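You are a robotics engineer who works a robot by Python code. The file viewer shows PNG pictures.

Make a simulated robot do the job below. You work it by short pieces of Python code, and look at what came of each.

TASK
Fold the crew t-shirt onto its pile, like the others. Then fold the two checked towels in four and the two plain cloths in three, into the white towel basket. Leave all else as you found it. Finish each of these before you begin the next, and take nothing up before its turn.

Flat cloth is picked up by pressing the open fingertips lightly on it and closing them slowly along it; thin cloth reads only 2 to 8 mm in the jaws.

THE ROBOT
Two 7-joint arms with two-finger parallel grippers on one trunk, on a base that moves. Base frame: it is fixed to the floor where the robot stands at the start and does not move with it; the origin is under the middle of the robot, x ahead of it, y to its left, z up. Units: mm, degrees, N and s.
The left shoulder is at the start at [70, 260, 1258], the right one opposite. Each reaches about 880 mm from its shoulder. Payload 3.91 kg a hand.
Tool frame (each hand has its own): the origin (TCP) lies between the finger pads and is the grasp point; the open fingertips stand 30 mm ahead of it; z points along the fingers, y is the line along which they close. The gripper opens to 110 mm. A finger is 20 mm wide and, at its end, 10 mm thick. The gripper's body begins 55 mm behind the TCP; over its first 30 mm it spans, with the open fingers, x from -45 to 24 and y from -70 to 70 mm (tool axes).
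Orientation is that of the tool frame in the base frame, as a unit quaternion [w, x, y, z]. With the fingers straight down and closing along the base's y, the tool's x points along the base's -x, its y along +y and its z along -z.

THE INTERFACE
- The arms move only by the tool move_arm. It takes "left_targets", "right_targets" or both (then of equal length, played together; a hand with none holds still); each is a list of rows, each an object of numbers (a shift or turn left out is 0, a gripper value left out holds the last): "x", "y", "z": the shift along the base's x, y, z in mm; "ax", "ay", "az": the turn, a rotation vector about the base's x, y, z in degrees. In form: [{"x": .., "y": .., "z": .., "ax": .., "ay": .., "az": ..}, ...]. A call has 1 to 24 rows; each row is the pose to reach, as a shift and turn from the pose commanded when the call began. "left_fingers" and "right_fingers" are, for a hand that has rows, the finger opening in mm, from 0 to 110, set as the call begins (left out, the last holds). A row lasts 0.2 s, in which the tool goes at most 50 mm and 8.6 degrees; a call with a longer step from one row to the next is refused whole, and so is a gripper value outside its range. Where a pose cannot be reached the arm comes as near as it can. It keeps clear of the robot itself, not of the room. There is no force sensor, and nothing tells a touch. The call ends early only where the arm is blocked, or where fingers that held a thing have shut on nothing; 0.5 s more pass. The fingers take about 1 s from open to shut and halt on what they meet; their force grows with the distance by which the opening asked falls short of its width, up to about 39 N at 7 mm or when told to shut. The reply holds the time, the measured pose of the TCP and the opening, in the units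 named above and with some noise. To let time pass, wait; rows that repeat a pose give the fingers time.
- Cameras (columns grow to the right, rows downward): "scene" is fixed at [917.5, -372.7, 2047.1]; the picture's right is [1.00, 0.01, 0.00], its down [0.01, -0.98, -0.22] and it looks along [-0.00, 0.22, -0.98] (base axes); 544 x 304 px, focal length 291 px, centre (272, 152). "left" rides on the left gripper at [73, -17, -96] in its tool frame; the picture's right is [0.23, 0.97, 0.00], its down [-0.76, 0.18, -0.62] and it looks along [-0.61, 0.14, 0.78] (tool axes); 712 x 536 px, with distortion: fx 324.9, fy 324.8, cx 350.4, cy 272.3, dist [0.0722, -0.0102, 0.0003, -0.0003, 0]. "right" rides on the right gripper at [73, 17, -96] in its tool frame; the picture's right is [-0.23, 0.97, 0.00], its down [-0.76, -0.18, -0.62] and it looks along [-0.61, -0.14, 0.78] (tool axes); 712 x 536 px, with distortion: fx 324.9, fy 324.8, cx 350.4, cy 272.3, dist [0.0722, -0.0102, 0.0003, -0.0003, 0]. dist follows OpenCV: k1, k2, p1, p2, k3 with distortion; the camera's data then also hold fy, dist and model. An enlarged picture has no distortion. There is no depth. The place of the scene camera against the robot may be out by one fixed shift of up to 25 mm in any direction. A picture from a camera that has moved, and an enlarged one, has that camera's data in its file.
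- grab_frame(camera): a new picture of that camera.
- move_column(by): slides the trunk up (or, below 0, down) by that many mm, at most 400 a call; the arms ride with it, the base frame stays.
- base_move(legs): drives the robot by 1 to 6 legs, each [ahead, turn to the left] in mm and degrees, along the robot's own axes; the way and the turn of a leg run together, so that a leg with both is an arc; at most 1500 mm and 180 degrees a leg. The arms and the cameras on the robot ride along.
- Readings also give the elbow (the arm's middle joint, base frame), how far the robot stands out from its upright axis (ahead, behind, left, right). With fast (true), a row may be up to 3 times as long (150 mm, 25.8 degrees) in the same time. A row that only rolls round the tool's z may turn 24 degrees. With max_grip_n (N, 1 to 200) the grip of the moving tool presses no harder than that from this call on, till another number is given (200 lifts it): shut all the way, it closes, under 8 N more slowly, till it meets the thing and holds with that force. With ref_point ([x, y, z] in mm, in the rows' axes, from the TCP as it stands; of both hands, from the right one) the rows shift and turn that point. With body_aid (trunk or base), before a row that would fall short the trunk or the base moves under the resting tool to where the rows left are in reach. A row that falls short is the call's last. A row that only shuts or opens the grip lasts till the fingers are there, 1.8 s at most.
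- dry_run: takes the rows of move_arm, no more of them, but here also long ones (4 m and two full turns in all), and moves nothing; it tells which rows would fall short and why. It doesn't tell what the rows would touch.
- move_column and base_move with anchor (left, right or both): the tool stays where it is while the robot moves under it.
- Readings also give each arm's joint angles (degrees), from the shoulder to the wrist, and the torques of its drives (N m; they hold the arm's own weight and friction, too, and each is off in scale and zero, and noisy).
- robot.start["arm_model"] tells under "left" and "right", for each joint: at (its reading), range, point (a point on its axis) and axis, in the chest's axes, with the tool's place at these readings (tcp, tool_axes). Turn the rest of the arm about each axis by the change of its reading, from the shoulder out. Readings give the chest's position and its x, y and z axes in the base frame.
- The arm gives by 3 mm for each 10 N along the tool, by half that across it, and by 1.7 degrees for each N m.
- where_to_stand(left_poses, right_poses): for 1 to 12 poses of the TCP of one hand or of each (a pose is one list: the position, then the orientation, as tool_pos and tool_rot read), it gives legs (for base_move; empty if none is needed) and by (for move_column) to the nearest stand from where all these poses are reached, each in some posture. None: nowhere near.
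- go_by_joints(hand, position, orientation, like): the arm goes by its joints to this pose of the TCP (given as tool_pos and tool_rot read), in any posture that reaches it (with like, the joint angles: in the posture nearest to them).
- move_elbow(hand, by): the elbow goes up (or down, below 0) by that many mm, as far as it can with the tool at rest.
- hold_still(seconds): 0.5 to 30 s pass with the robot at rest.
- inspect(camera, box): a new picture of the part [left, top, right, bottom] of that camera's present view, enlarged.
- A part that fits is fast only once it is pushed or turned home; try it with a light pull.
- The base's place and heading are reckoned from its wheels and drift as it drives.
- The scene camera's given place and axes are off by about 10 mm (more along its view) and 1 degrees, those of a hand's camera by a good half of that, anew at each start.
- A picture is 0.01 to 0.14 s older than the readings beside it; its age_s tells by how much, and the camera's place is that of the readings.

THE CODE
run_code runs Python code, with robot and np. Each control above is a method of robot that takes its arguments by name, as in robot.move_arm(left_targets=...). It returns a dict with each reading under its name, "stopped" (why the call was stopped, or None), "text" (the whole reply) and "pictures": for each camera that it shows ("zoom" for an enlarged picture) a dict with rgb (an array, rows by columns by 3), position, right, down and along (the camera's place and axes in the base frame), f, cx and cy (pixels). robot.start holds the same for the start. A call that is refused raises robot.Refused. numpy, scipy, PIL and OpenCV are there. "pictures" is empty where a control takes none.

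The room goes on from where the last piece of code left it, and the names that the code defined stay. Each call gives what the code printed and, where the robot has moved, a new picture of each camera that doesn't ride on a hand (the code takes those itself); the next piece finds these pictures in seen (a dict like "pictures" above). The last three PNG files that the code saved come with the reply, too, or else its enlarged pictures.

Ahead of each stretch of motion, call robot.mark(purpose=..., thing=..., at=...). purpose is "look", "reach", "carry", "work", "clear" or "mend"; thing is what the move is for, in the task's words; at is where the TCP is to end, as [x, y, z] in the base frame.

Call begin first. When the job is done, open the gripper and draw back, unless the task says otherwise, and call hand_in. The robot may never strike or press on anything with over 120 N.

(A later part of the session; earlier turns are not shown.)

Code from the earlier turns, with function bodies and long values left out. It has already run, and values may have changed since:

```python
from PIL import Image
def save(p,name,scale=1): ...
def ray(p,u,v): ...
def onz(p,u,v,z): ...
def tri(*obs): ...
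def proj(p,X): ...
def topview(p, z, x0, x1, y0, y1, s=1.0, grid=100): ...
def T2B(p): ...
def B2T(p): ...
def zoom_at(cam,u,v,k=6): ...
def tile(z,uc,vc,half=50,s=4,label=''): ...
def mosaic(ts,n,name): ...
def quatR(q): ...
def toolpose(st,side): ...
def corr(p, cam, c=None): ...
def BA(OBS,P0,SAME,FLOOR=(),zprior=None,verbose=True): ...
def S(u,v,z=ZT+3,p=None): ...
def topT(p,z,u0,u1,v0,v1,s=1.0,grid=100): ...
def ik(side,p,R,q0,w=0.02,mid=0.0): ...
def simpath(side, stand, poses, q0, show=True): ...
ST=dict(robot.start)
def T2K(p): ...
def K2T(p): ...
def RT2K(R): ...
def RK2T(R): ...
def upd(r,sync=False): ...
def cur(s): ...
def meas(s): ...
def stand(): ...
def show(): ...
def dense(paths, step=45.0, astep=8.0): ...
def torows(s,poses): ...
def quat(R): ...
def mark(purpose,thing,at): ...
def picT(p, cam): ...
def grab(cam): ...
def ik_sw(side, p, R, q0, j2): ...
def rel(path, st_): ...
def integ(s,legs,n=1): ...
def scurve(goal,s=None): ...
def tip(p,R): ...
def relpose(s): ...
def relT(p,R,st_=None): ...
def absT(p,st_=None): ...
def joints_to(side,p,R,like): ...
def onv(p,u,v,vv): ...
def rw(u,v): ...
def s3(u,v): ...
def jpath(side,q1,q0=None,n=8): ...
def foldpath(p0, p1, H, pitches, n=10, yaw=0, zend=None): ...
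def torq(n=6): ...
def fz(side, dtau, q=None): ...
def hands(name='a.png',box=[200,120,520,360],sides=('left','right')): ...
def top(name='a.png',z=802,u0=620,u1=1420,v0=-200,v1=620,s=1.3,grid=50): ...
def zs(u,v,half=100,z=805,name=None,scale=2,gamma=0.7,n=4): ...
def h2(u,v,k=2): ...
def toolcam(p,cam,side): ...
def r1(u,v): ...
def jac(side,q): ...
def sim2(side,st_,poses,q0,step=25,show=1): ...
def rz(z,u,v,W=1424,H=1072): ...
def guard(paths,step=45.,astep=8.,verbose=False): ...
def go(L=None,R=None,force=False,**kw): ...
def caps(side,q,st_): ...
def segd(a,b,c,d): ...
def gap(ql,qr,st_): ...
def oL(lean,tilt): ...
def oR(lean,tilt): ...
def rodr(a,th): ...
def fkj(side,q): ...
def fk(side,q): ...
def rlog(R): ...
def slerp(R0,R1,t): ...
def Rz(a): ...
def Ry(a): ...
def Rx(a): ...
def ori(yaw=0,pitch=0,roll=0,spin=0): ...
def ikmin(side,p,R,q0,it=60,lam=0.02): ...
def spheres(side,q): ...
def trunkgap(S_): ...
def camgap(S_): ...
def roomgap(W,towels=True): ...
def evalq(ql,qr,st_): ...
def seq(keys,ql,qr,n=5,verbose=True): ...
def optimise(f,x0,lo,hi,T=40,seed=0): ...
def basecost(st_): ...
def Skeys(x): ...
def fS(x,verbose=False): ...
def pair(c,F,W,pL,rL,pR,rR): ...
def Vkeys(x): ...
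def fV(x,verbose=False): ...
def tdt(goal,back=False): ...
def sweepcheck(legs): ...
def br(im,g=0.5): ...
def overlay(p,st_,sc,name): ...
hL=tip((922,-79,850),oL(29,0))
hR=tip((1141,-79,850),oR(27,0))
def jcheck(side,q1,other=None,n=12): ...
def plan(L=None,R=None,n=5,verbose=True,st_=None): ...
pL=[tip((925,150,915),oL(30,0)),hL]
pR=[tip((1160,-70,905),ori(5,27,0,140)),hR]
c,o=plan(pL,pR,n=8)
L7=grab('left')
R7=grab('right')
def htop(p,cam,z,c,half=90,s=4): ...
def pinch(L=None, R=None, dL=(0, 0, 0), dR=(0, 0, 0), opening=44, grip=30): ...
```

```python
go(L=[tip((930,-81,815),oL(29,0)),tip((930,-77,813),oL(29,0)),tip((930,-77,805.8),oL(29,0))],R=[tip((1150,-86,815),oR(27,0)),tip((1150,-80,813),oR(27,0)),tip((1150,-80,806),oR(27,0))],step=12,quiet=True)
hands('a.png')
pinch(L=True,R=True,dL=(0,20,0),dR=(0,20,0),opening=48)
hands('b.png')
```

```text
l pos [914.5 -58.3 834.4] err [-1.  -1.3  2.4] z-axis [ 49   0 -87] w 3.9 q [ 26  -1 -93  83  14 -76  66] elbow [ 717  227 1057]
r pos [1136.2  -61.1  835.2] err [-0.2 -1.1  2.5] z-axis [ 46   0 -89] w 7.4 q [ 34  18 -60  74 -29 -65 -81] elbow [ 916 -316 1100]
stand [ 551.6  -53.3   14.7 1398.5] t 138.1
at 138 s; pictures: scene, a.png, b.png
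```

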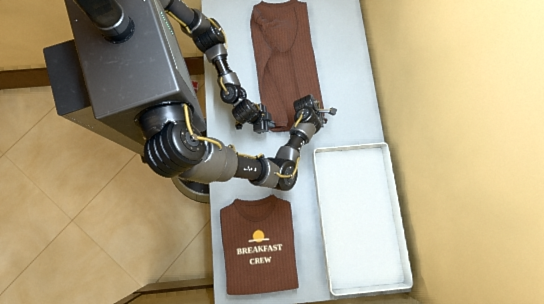

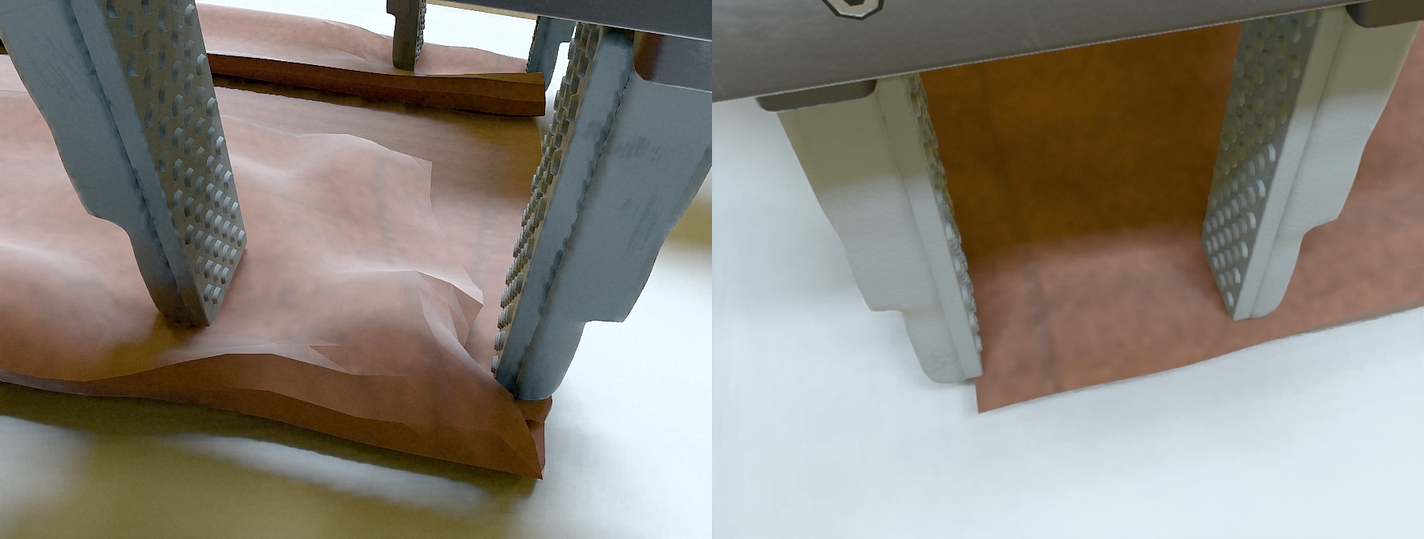

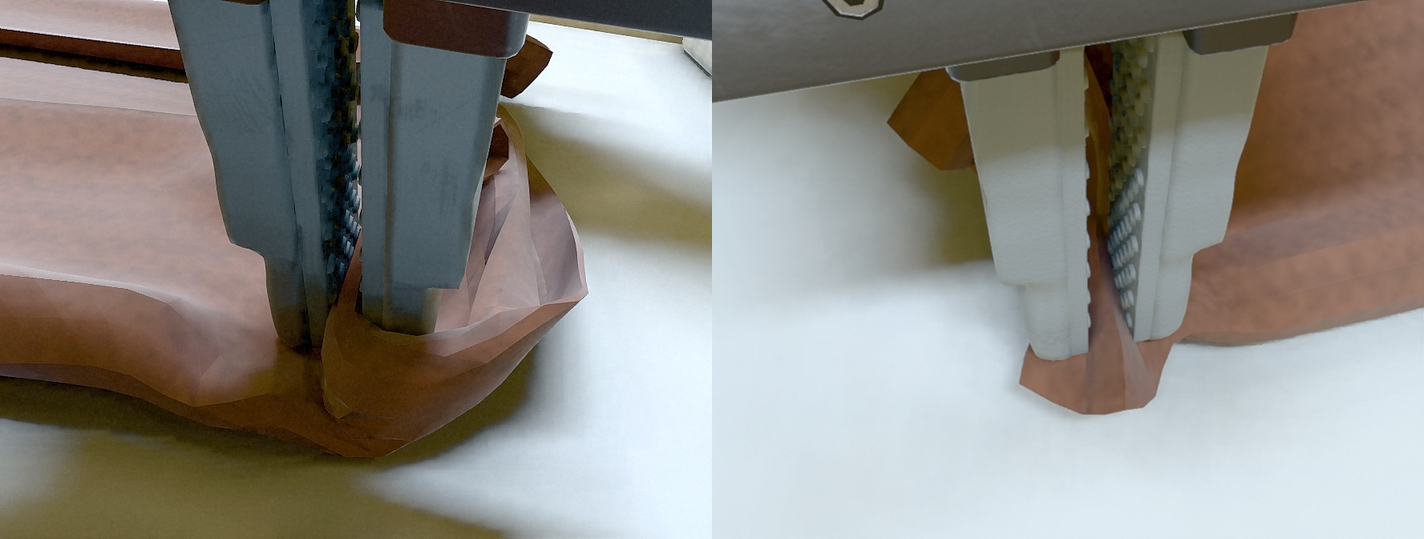

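```python
A_=stand();ql0=np.array(ST['left_joint angles']);qr0=np.array(ST['right_joint angles'])
def Skeys(x):
    A=A_;B=A_+[0,0,x[0],0];M=(A+B)/2;t=x[1];a=x[2:]
    vm=-5+280*t;zm=1030-208*t
    mL=tip((924,vm,zm),oL(a[8],a[9]));mR=tip((1143,vm,zm),oR(a[10],a[11]))
    return [(A,cur('left'),cur('right')),
      (A,tip((929,-170,1015),oL(a[0],a[1])),tip((1149,-170,1015),oR(a[2],a[3]))),
      (A,tip((926,-5,1030),oL(a[4],a[5])),tip((1146,-5,1030),oR(a[6],a[7]))),
      (A,mL,mR),(M,mL,mR),(B,mL,mR),
      (B,tip((918,275,826),oL(a[12],a[13])),tip((1137,275,826),oR(a[14],a[15])))]
def fS(x,verbose=False):
    K=Skeys(x);c,o=seq(K,ql0,qr0,verbose=verbose,n=6);a=x[2:]
    c+=basecost(K[-1][0])+0.4*(a[13]+a[15]+60)+0.1*sum(abs(a[i]-28) for i in range(0,16,2))+0.05*abs(x[0])
    return (c,o) if verbose else c
x0=[32,0.5, 35,-30,29,-7, 29,-15,33,0, 36,12,28,-6, 29,-25,27,-10]
lo=[0,0.1]+[0,-30,0,-30]*3+[0,-30,0,-30];hi=[50,0.8]+[55,45,55,45]*3+[40,10,40,10]
xs=optimise(fS,x0,lo,hi,T=50);print(np.round(xs,1));fS(xs,True);KS=Skeys(xs)
go(L=[k[1] for k in KS[1:4]],R=[k[2] for k in KS[1:4]],step=30,dry=True);
```

```text
evals 1312 cost 11.8
[ 33.8   0.5  34.7 -30.   40.1  -8.9  28.  -21.3  27.6   3.1  34.8   9.8
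  28.   -4.7  28.1 -30.   28.  -11.2]
[ 552  -53   15 1398] L [ 25   0 -93  84  14 -76  66] R [ 34  17 -60  73 -29 -65 -81] {'gap': 103, 'trunk': 43, 'cam': 67, 'room': 70, 'lim': 23, 'j4': 73} err 0 jump 0
[ 552  -53   15 1398] L [ 26  -5 -85 110  18 -81  69] R [  16   13  -12  116  -55 -100 -104] {'gap': 52, 'trunk': 25, 'cam': 49, 'room': 71, 'lim': 14, 'j4': 82} err 0 jump 11
[ 552  -53   15 1398] L [  4  -2 -48 128  13 -98  27] R [  26   -8  -12  100  -47 -106 -107] {'gap': 52, 'trunk': 31, 'cam': 17, 'room': 148, 'lim': 8, 'j4': 99} err 0 jump 8
[ 552  -53   15 1398] L [ 33  28 -84 120 -14 -91  81] R [ 48 -12 -57  50 -32 -80 -82] {'gap': 86, 'trunk': 26, 'cam': 22, 'room': 80, 'lim': 10, 'j4': 50} err 0 jump 11
[ 552  -53   32 1398] L [ 32  14 -80 109 -19 -84  68] R [ 35   5 -39  75 -39 -94 -78] {'gap': 109, 'trunk': 33, 'cam': 40, 'room': 86, 'lim': 14, 'j4': 55} err 0 jump 4
[ 552  -53   49 1398] L [ 34   1 -82  97 -24 -76  61] R [  19   14  -16   95  -40 -103  -81] {'gap': 109, 'trunk': 49, 'cam': 34, 'room': 147, 'lim': 12, 'j4': 78} err 0 jump 3
[ 552  -53   49 1398] L [ 34   3 -42  54 -61 -24  55] R [ 45   3 -50  39 -26 -78 -73] {'gap': 97, 'trunk': 54, 'cam': 33, 'room': 73, 'lim': 14, 'j4': 38} err 0 jump 13
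left q min [  4.  -5. -92.  88. -14. -98.  27.] max [ 33.  28. -48. 128.  18. -77.  81.] end [ 33.  28. -84. 120. -14. -91.  81.] elbow [ 611.  192. 1024.] [ 729.  409. 1107.]
right q min [  16.  -12.  -57.   50.  -55. -106. -108.] max [ 47.  22. -11. 116. -31. -70. -80.] end [ 47. -12. -57.  50. -31. -80. -82.] elbow [ 833. -361. 1050.] [ 929. -114. 1165.]
21 rows; every row is in reach
at 138 s; pictures: scene
```

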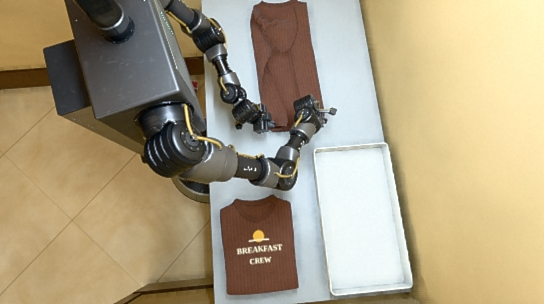

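```python
mark('work','crew t-shirt',KS[1][2][0])
go(L=[KS[1][1]],R=[KS[1][2]],step=20)
top('c.png',u0=750,u1=1300,v0=-250,v1=600,s=1.2);hands('a.png',box=None)
```

```text
l pos [ 912.  -157.9 1036.3] err [ 0.1 -0.3 -0.1] z-axis [ 57 -41 -71] w 3.9 q [ 25  -5 -85 109  19 -80  68] elbow [ 726  198 1062]
r pos [1129.1 -168.1 1036.9] err [-0.6 -1.7 -0.8] z-axis [ 64 -12 -76] w 7.1 q [  16   14  -12  116  -53  -99 -106] elbow [ 828 -331 1051]
stand [ 551.6  -53.3   14.7 1398.6] t 141.1
at 142 s; pictures: scene, c.png, a.png
```

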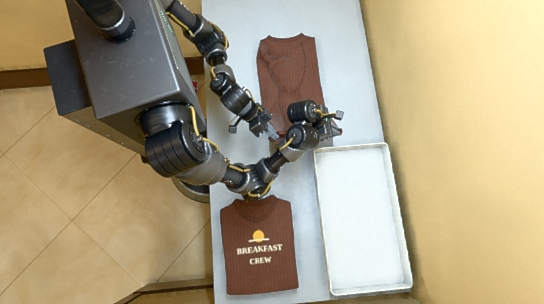

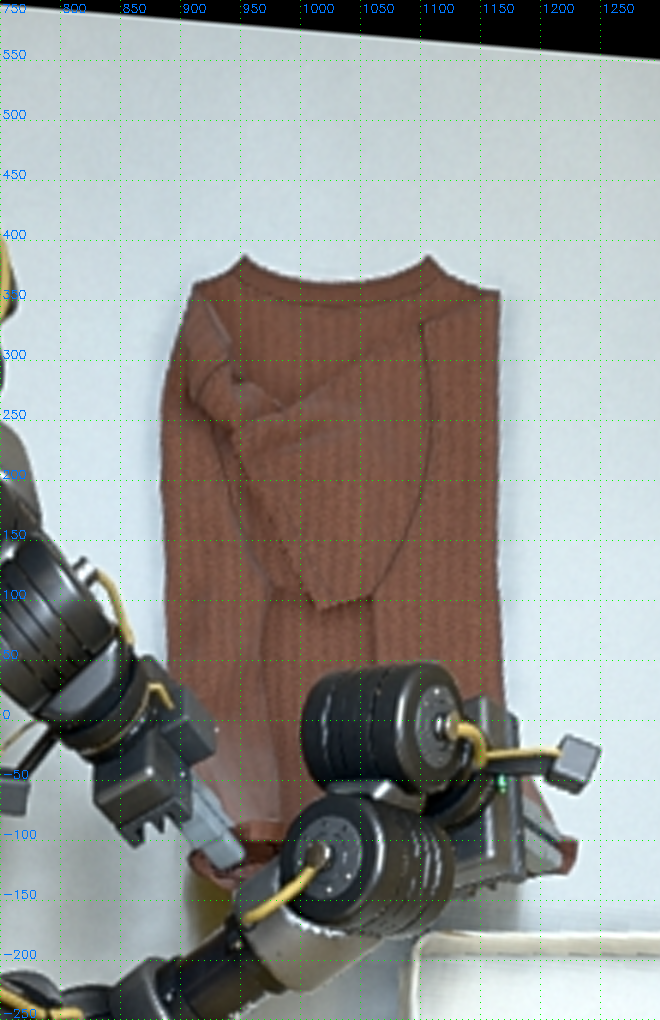

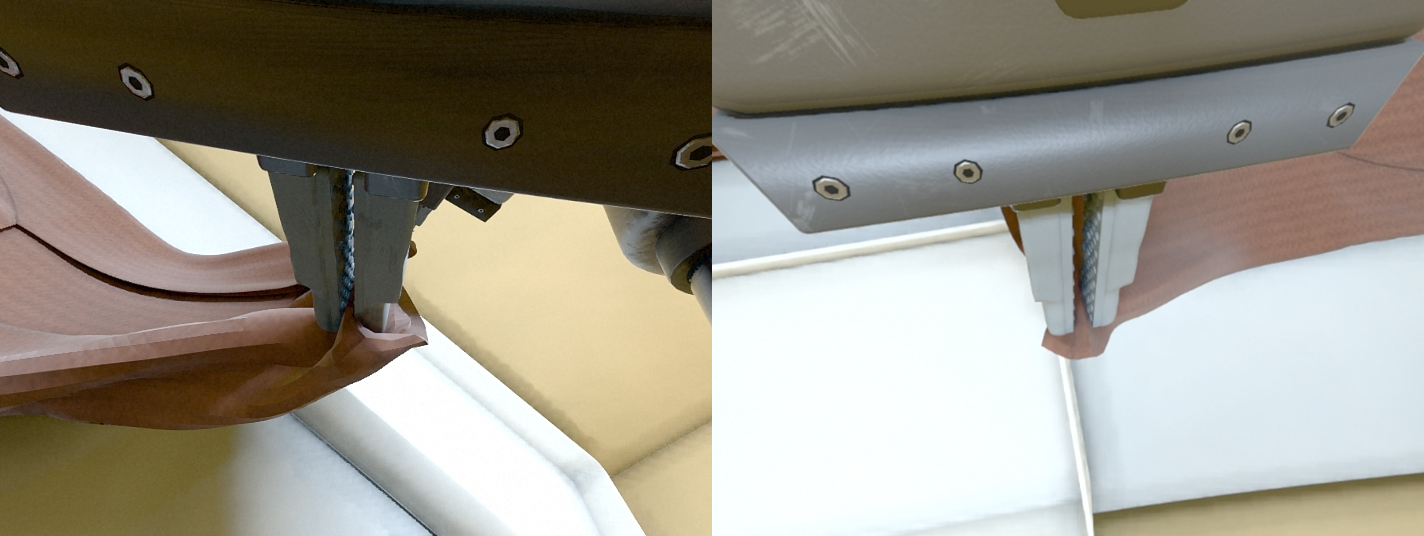

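```python
KS=Skeys(xs)
def shift(k,d): return (k[0]+np.array(d,float),k[1])
pL=[shift(KS[2][1],(0,10,0)),shift(KS[3][1],(0,10,0))];pR=[shift(KS[2][2],(0,10,0)),shift(KS[3][2],(1,10,0))]
mark('work','crew t-shirt',(1130,295,852))
go(L=pL,R=pR,step=22)
upd(robot.base_move(legs=[[0,34]],anchor='both'),True);show()
top('c.png',u0=750,u1=1300,v0=-150,v1=500,s=1.3);hands('a.png',box=None)
```

```text
l pos [906.3 152.5 941.9] err [-0.6 -0.2  0.4] z-axis [ 57  14 -81] w 3.7 q [ 32  29 -83 120 -13 -90  80] elbow [ 695  419 1107]
r pos [1129.   157.2  943.2] err [-0.9 -1.8 -0.4] z-axis [ 47  -7 -88] w 7.1 q [ 48 -13 -57  49 -29 -79 -84] elbow [ 926 -105 1166]
stand [ 551.6  -53.3   14.7 1398.3] t 145.5
l pos [909.7 147.5 941.2] err [0. 0. 0.] z-axis [ 57  13 -81] w 3.7 q [ 33   1 -81  97 -22 -76  57] elbow [ 563  317 1083]
r pos [1132.7  149.   942.8] err [0. 0. 0.] z-axis [ 47  -8 -88] w 7.1 q [  20   16  -18   94  -34 -102  -84] elbow [ 959 -122 1062]
stand [ 554.4  -48.6   48.3 1398.4] t 151.6
at 152 s; pictures: scene, c.png, a.png
```

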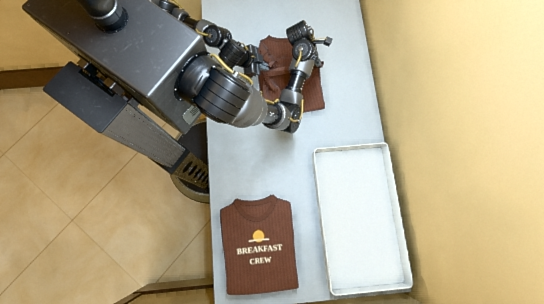

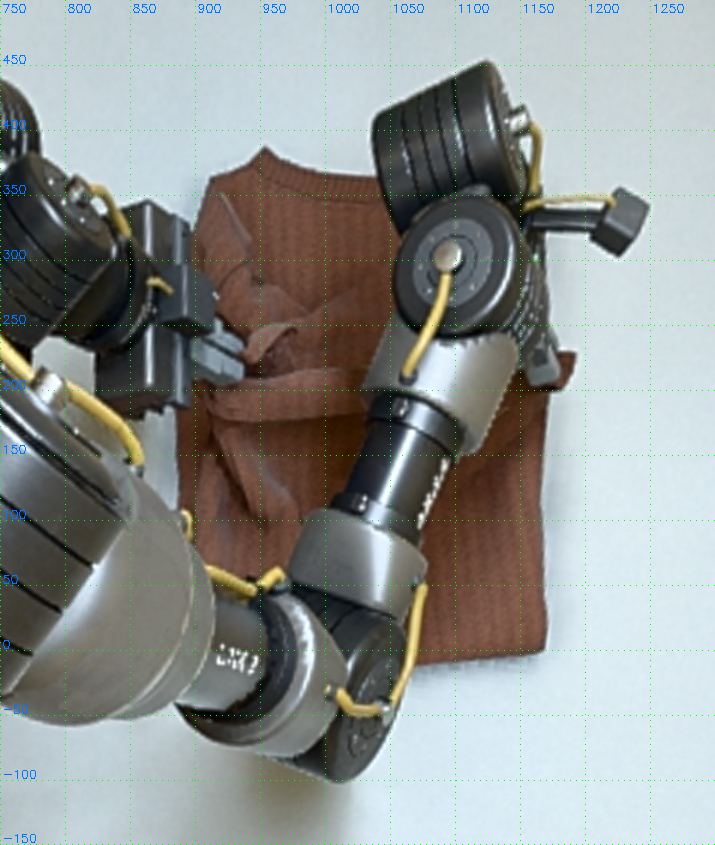

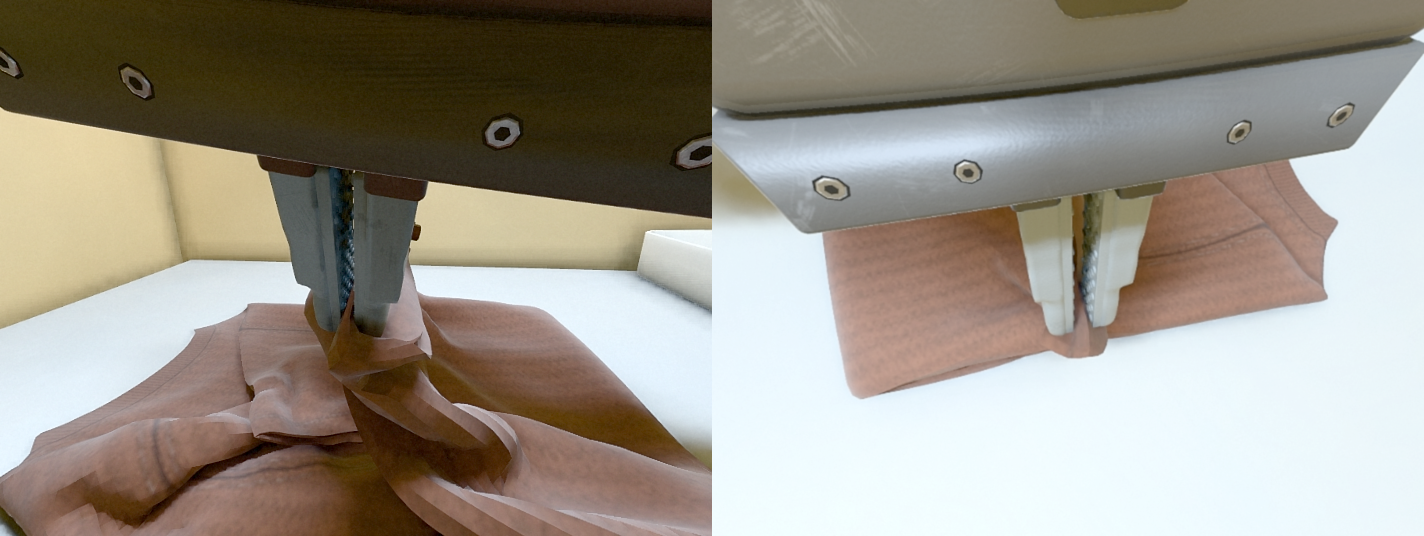

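```python
pL=[tip((920,230,875),oL(31,-12)),tip((917,292,836),oL(28,-30))];pR=[tip((1144,230,872),oR(28,-8)),tip((1144,292,830),oR(28,-14))]
c,o=plan(pL,pR);
go(L=pL,R=pR,step=20)
top('c.png',u0=750,u1=1300,v0=-150,v1=500,s=1.3);hands('a.png',box=None)
```

```text
[ 554  -49   48 1398] L [ 33   1 -81  97 -22 -76  57] R [  19   16  -18   95  -34 -102  -84] {'gap': 110, 'trunk': 50, 'cam': 37, 'room': 174, 'lim': 12, 'j4': 95} err 0 jump 0
[ 554  -49   48 1398] L [ 23   3 -44  85 -55 -53  58] R [ 33  12 -36  69 -30 -93 -76] {'gap': 107, 'trunk': 53, 'cam': 36, 'room': 165, 'lim': 14, 'j4': 69} err 0 jump 9
[ 554  -49   48 1398] L [ 32   3 -34  55 -65 -29  53] R [ 49  -3 -50  26 -19 -75 -81] {'gap': 101, 'trunk': 48, 'cam': 42, 'room': 55, 'lim': 18, 'j4': 26} err 0 jump 13
l pos [902.9 305.5 859.3] err [-0.1  0.2  0.4] z-axis [ 47 -44 -76] w 3.7 q [ 33   3 -35  55 -65 -28  53] elbow [ 557  347 1095]
r pos [1129.7  298.5  855.7] err [-0.2  0.1 -0. ] z-axis [ 47 -21 -86] w 6.9 q [ 50  -4 -51  23 -18 -73 -82] elbow [ 955   86 1172]
stand [ 554.4  -48.6   48.3 1398.4] t 154.5
at 155 s; pictures: scene, c.png, a.png
```

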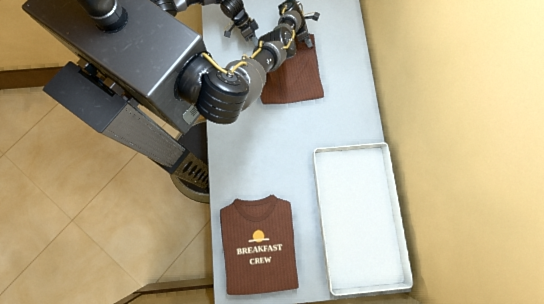

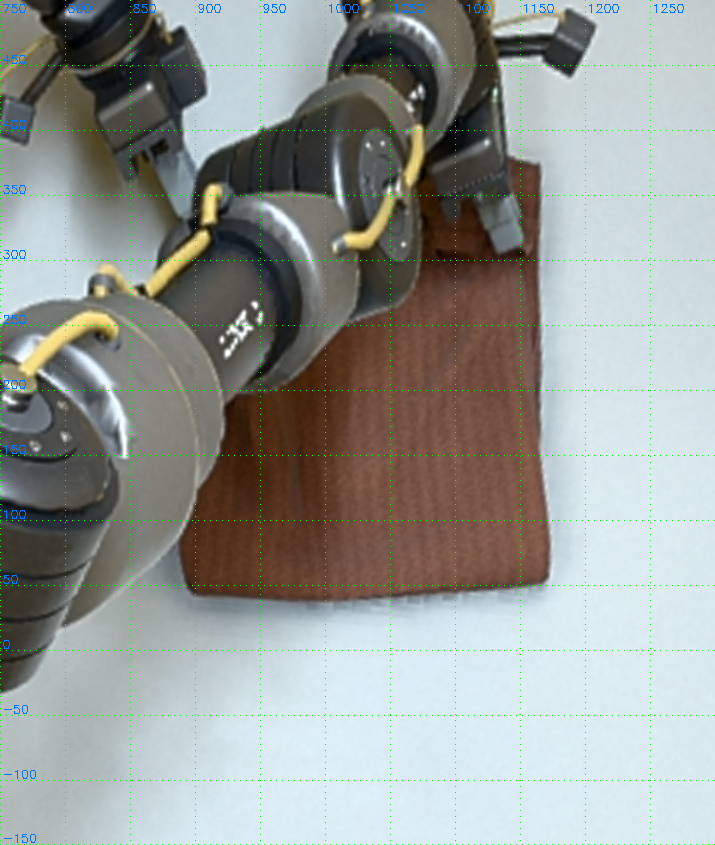

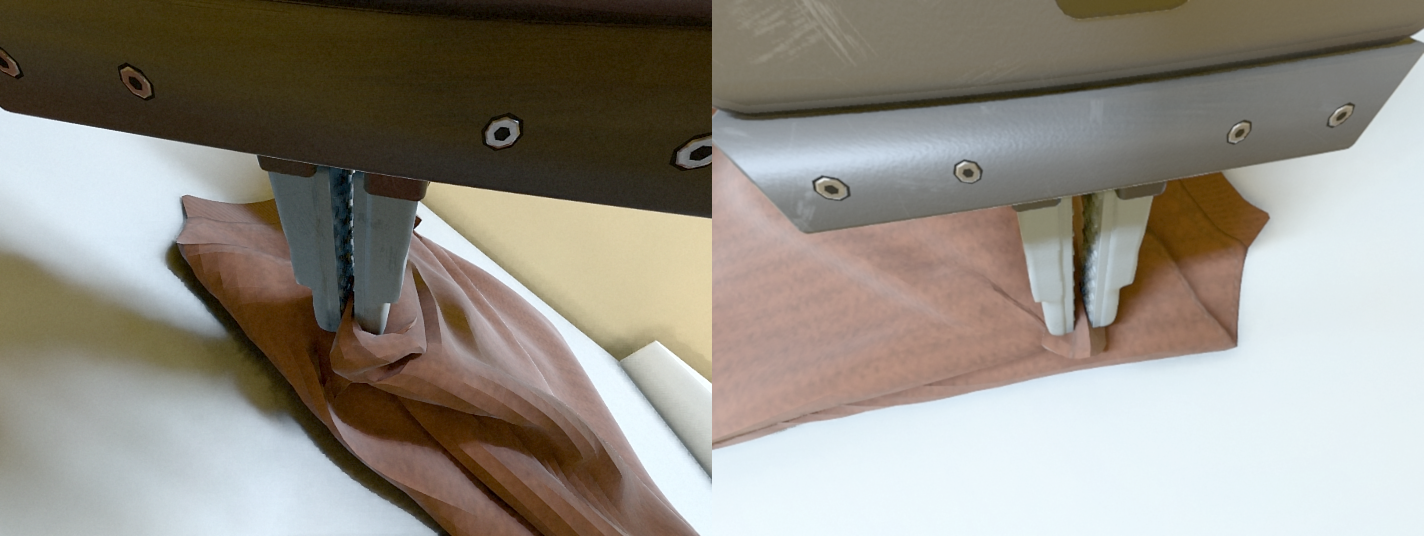

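```python
mark('clear','crew t-shirt',(1130,340,900))
go(L=[cur('left')],R=[cur('right')],lf=26,rf=26,quiet=True)
pL=[tip((917,345,834),oL(26,-18)),tip((905,340,885),oL(22,0))];pR=[tip((1140,345,826),oR(28,-2)),tip((1130,335,880),oR(24,10))]
c,o=plan(pL,pR);
go(L=pL,R=pR,step=20)
top('c.png',u0=750,u1=1300,v0=-50,v1=500,s=1.5);hands('a.png',box=None)
```

```text
[ 554  -49   48 1398] L [ 33   3 -35  55 -65 -28  53] R [ 49  -3 -50  26 -19 -74 -81] {'gap': 101, 'trunk': 48, 'cam': 62, 'room': 55, 'lim': 19, 'j4': 25} err 0 jump 0
[ 554  -49   48 1398] L [ 36   5 -39  57 -61 -35  50] R [ 51  -7 -50  19 -11 -61 -82] {'gap': 92, 'trunk': 40, 'cam': 63, 'room': 42, 'lim': 16, 'j4': 18} err 0 jump 3
[ 554  -49   48 1398] L [ 35   5 -44  79 -68 -59  65] R [ 39   7 -39  61 -24 -75 -73] {'gap': 95, 'trunk': 51, 'cam': 56, 'room': 53, 'lim': 15, 'j4': 33} err 0 jump 14
l pos [893.7 340.8 911.9] err [-0.   0.8 -0.9] z-axis [ 38   0 -93] w 25.8 q [ 35   5 -44  78 -68 -58  65] elbow [ 551  362 1100]
r pos [1118.1  330.5  906.6] err [ 0.3  0.3 -0.4] z-axis [ 41  16 -90] w 26.0 q [ 43   9 -44  58 -36 -71 -59] elbow [1001    8 1138]
stand [ 554.4  -48.6   48.3 1397.9] t 157.5
at 157 s; pictures: scene, c.png, a.png
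```

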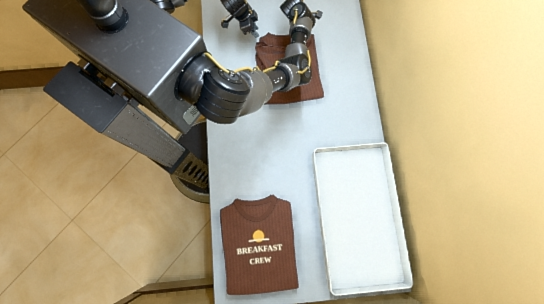

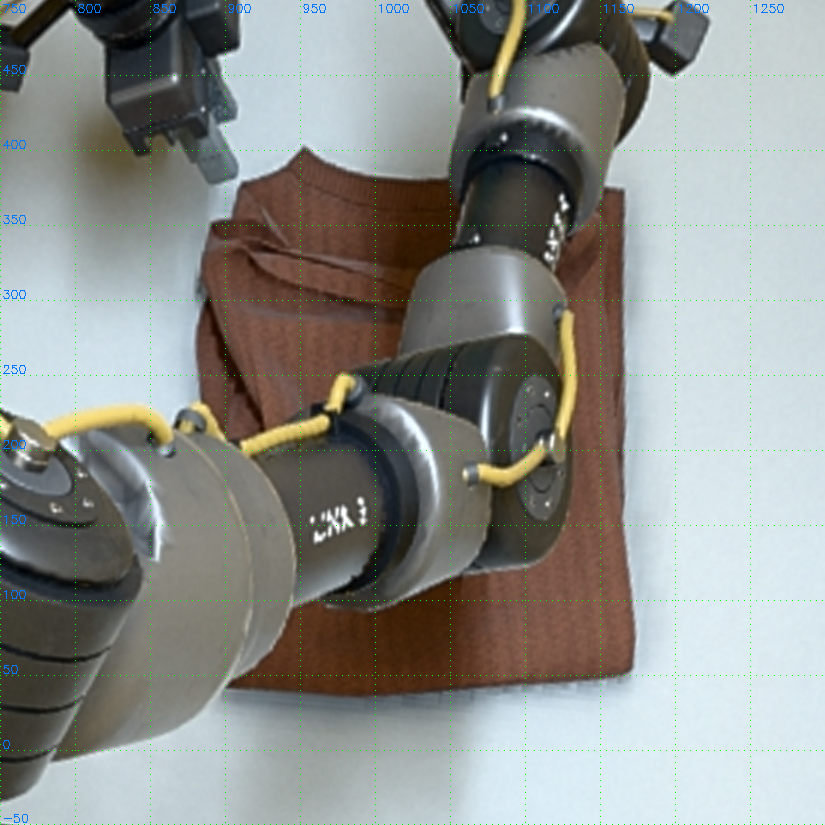

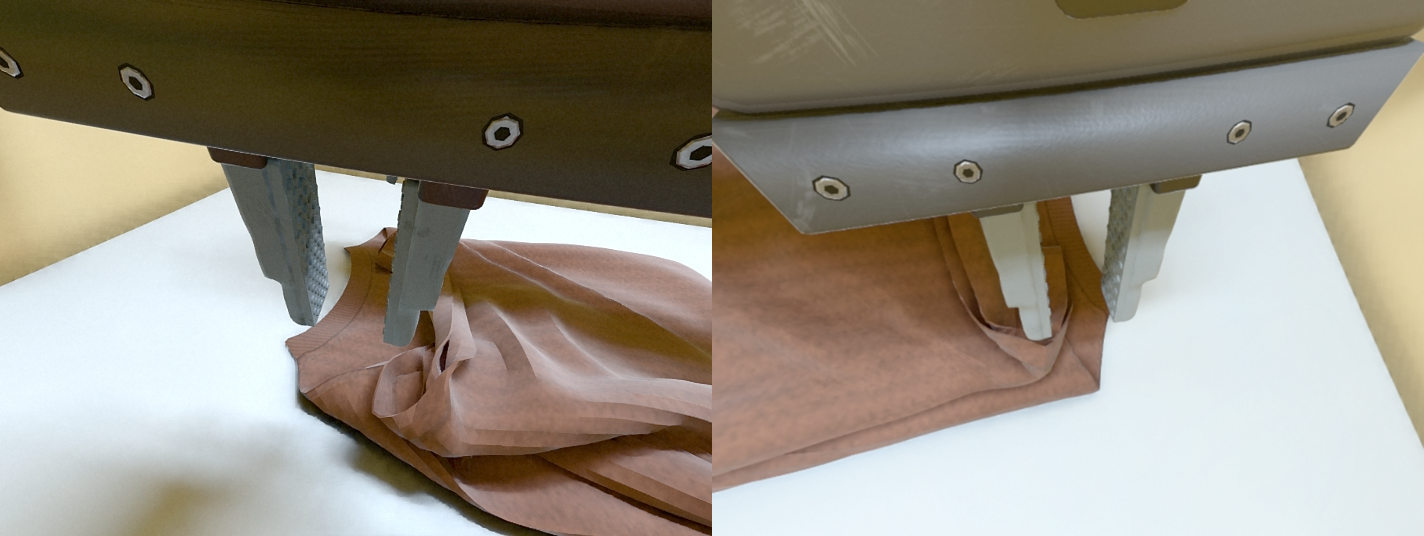

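```python
zl=robot.inspect(camera='left',box=[130,40,470,300])['pictures']['zoom']
zr=robot.inspect(camera='right',box=[260,90,560,340])['pictures']['zoom']
Sb=robot.inspect(camera='scene',box=[240,22,330,73])['pictures']['zoom']
for z,n in ((zl,'a.png'),(zr,'b.png')): Image.fromarray(br(np.rot90(z['rgb'],2),0.7)).resize((1424,1072),Image.LANCZOS).save(n)
Image.fromarray(br(Sb['rgb'],0.7)).resize((1632,912),Image.LANCZOS).save('c.png')
```

```text
at 157 s; pictures: a.png, b.png, c.png
```

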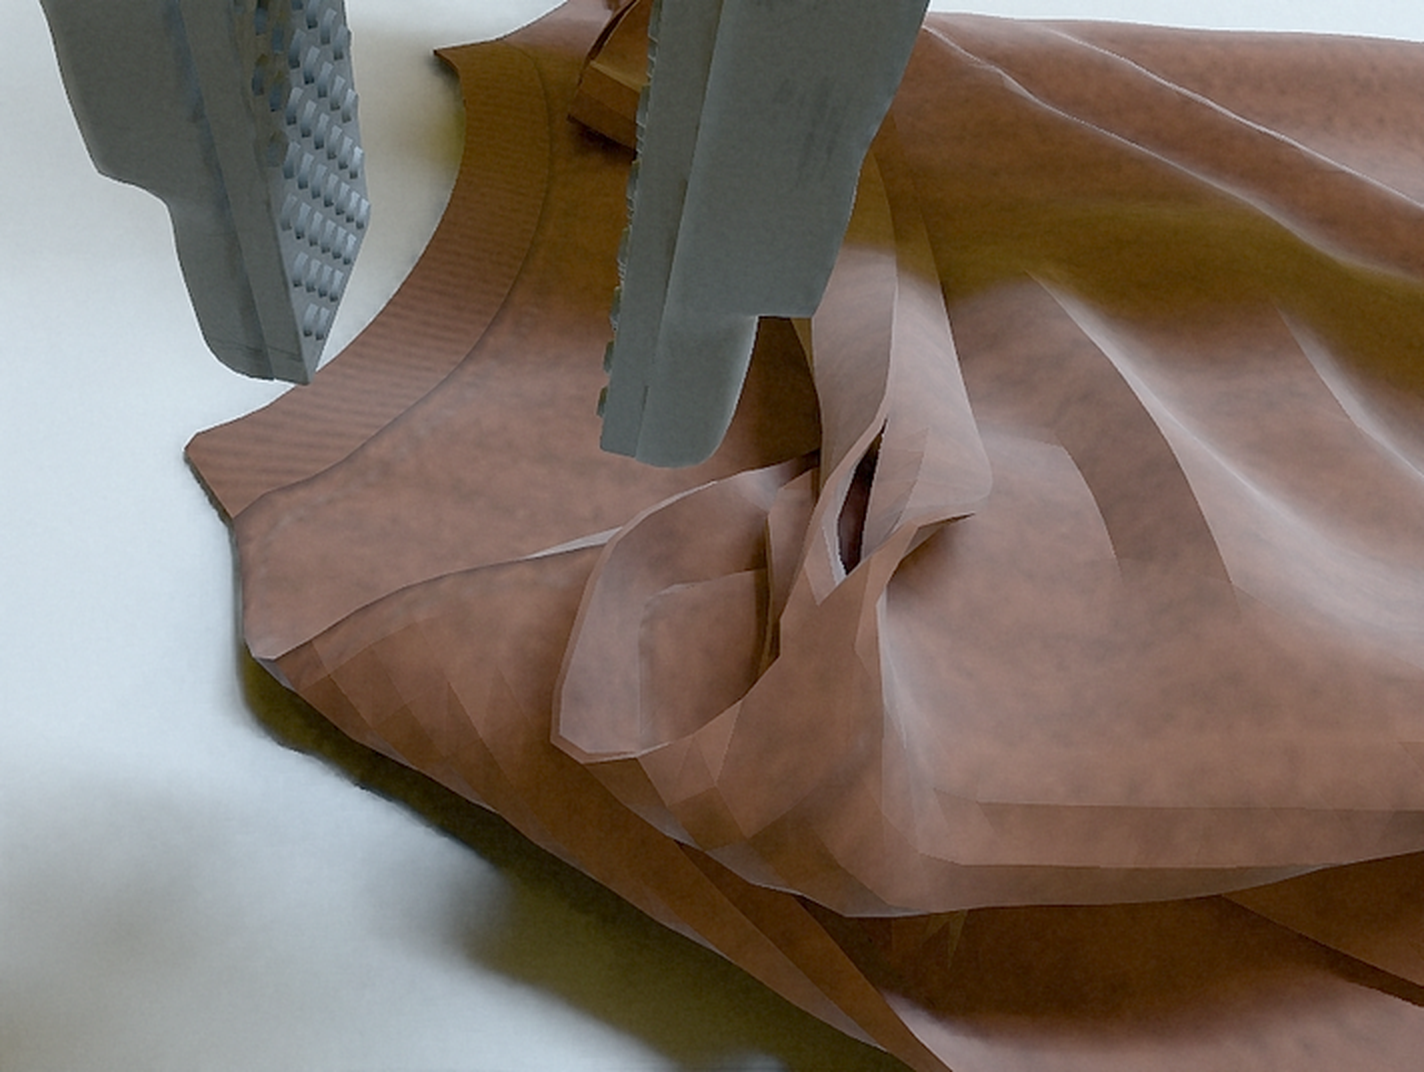

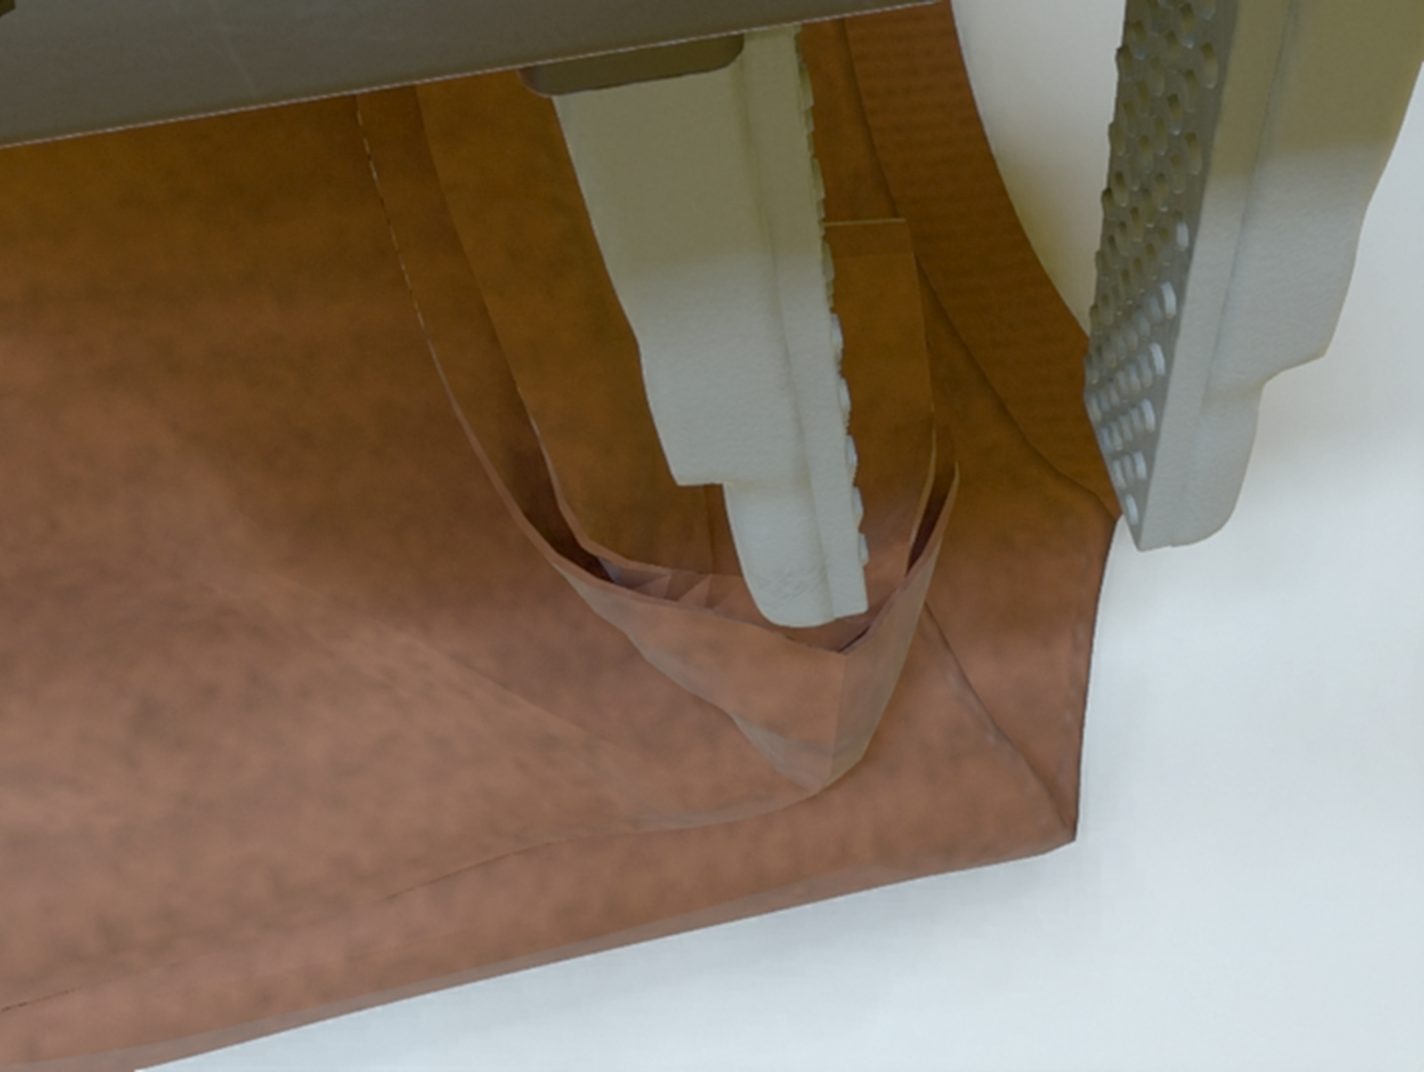

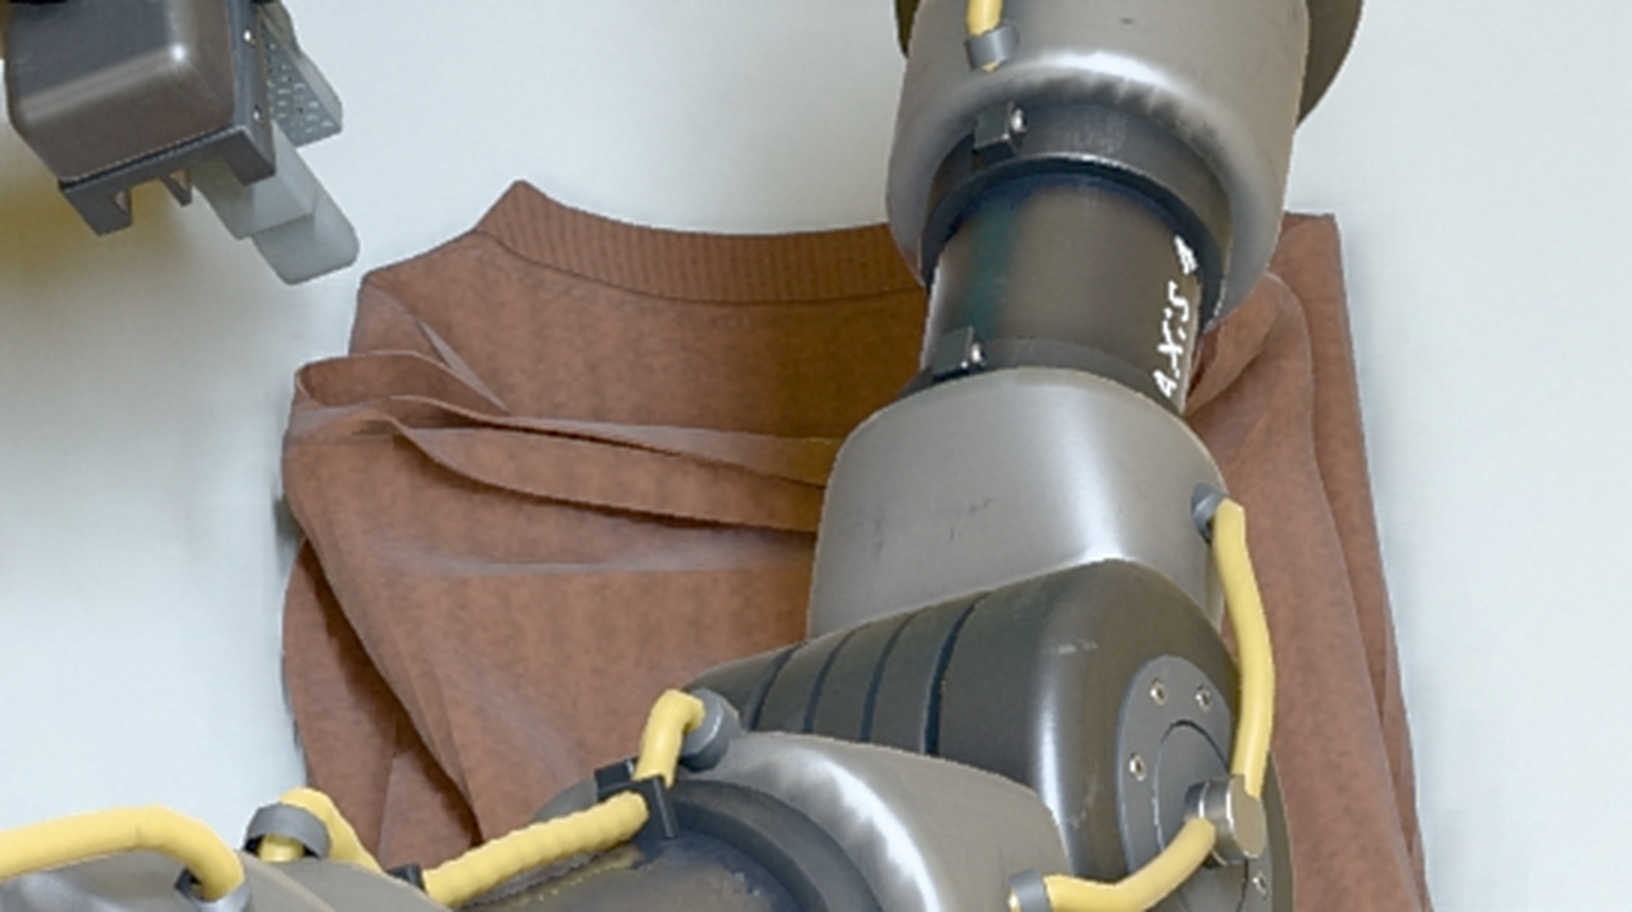

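```python
pL=[tip((960,265,885),oL(28,0)),tip((985,240,829),oL(28,0)),tip((985,300,826),oL(26,0)),tip((985,365,822),oL(24,0)),tip((935,345,880),oL(15,0))]
c,o=plan(pL,None);go(L=pL,step=[40,25,18,18,30],dry=True);
```

```text
[ 554  -49   48 1398] L [ 35   5 -44  79 -69 -59  65] R [ 43   9 -44  59 -36 -72 -58] {'gap': 102, 'trunk': 63, 'cam': 51, 'room': 94, 'lim': 15, 'j4': 59} err 0 jump 0
[ 554  -49   48 1398] L [ 33   0 -54  78 -49 -59  58] R [ 43   9 -44  59 -36 -72 -58] {'gap': 65, 'trunk': 50, 'cam': 51, 'room': 110, 'lim': 18, 'j4': 59} err 0 jump 4
[ 554  -49   48 1398] L [ 34  -4 -64  64 -32 -50  50] R [ 43   9 -44  59 -36 -72 -58] {'gap': 65, 'trunk': 39, 'cam': 51, 'room': 126, 'lim': 18, 'j4': 59} err 0 jump 3
[ 554  -49   48 1398] L [ 38  -3 -60  57 -38 -46  48] R [ 43   9 -44  59 -36 -72 -58] {'gap': 51, 'trunk': 40, 'cam': 51, 'room': 126, 'lim': 19, 'j4': 57} err 0 jump 1
[ 554  -49   48 1398] L [ 44  -3 -57  45 -41 -39  44] R [ 43   9 -44  59 -36 -72 -58] {'gap': 50, 'trunk': 44, 'cam': 51, 'room': 96, 'lim': 19, 'j4': 45} err 0 jump 2
[ 554  -49   48 1398] L [ 43  -1 -46  62 -70 -58  65] R [ 43   9 -44  59 -36 -72 -58] {'gap': 54, 'trunk': 47, 'cam': 51, 'room': 90, 'lim': 14, 'j4': 50} err 0 jump 7
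left q min [ 33.  -4. -64.  45. -70. -60.  44.] max [ 44.   4. -46.  79. -32. -39.  65.] end [ 43.  -1. -46.  62. -70. -58.  65.] elbow [ 558.  307. 1091.] [ 622.  359. 1138.]
17 rows; every row is in reach
at 157 s; pictures: scene
```

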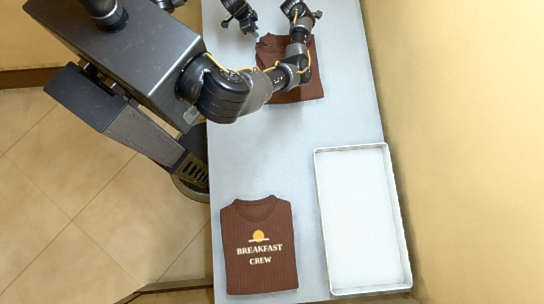

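```python
pL[0]=tip((960,250,885),oL(28,0));pL[1]=tip((985,228,829),oL(28,0))
mark('mend','crew t-shirt',(975,365,850))
go(L=pL,step=[40,25,18,18,30],lf=14)
top('c.png',u0=800,u1=1250,v0=0,v1=450,s=1.8);hands('a.png',box=None)
```

```text
l pos [927.  345.6 909.2] err [-0.2  0.6  0.2] z-axis [ 26   0 -97] w 13.6 q [ 44  -1 -48  62 -70 -56  66] elbow [ 610  362 1139]
r pos [1118.1  330.2  907. ] err [ 0.3 -0.   0. ] z-axis [ 41  16 -90] w 26.0 q [ 43   9 -44  58 -36 -71 -59] elbow [1001    9 1139]
stand [ 554.4  -48.6   48.3 1398.3] t 161.5
at 161 s; pictures: scene, c.png, a.png
```

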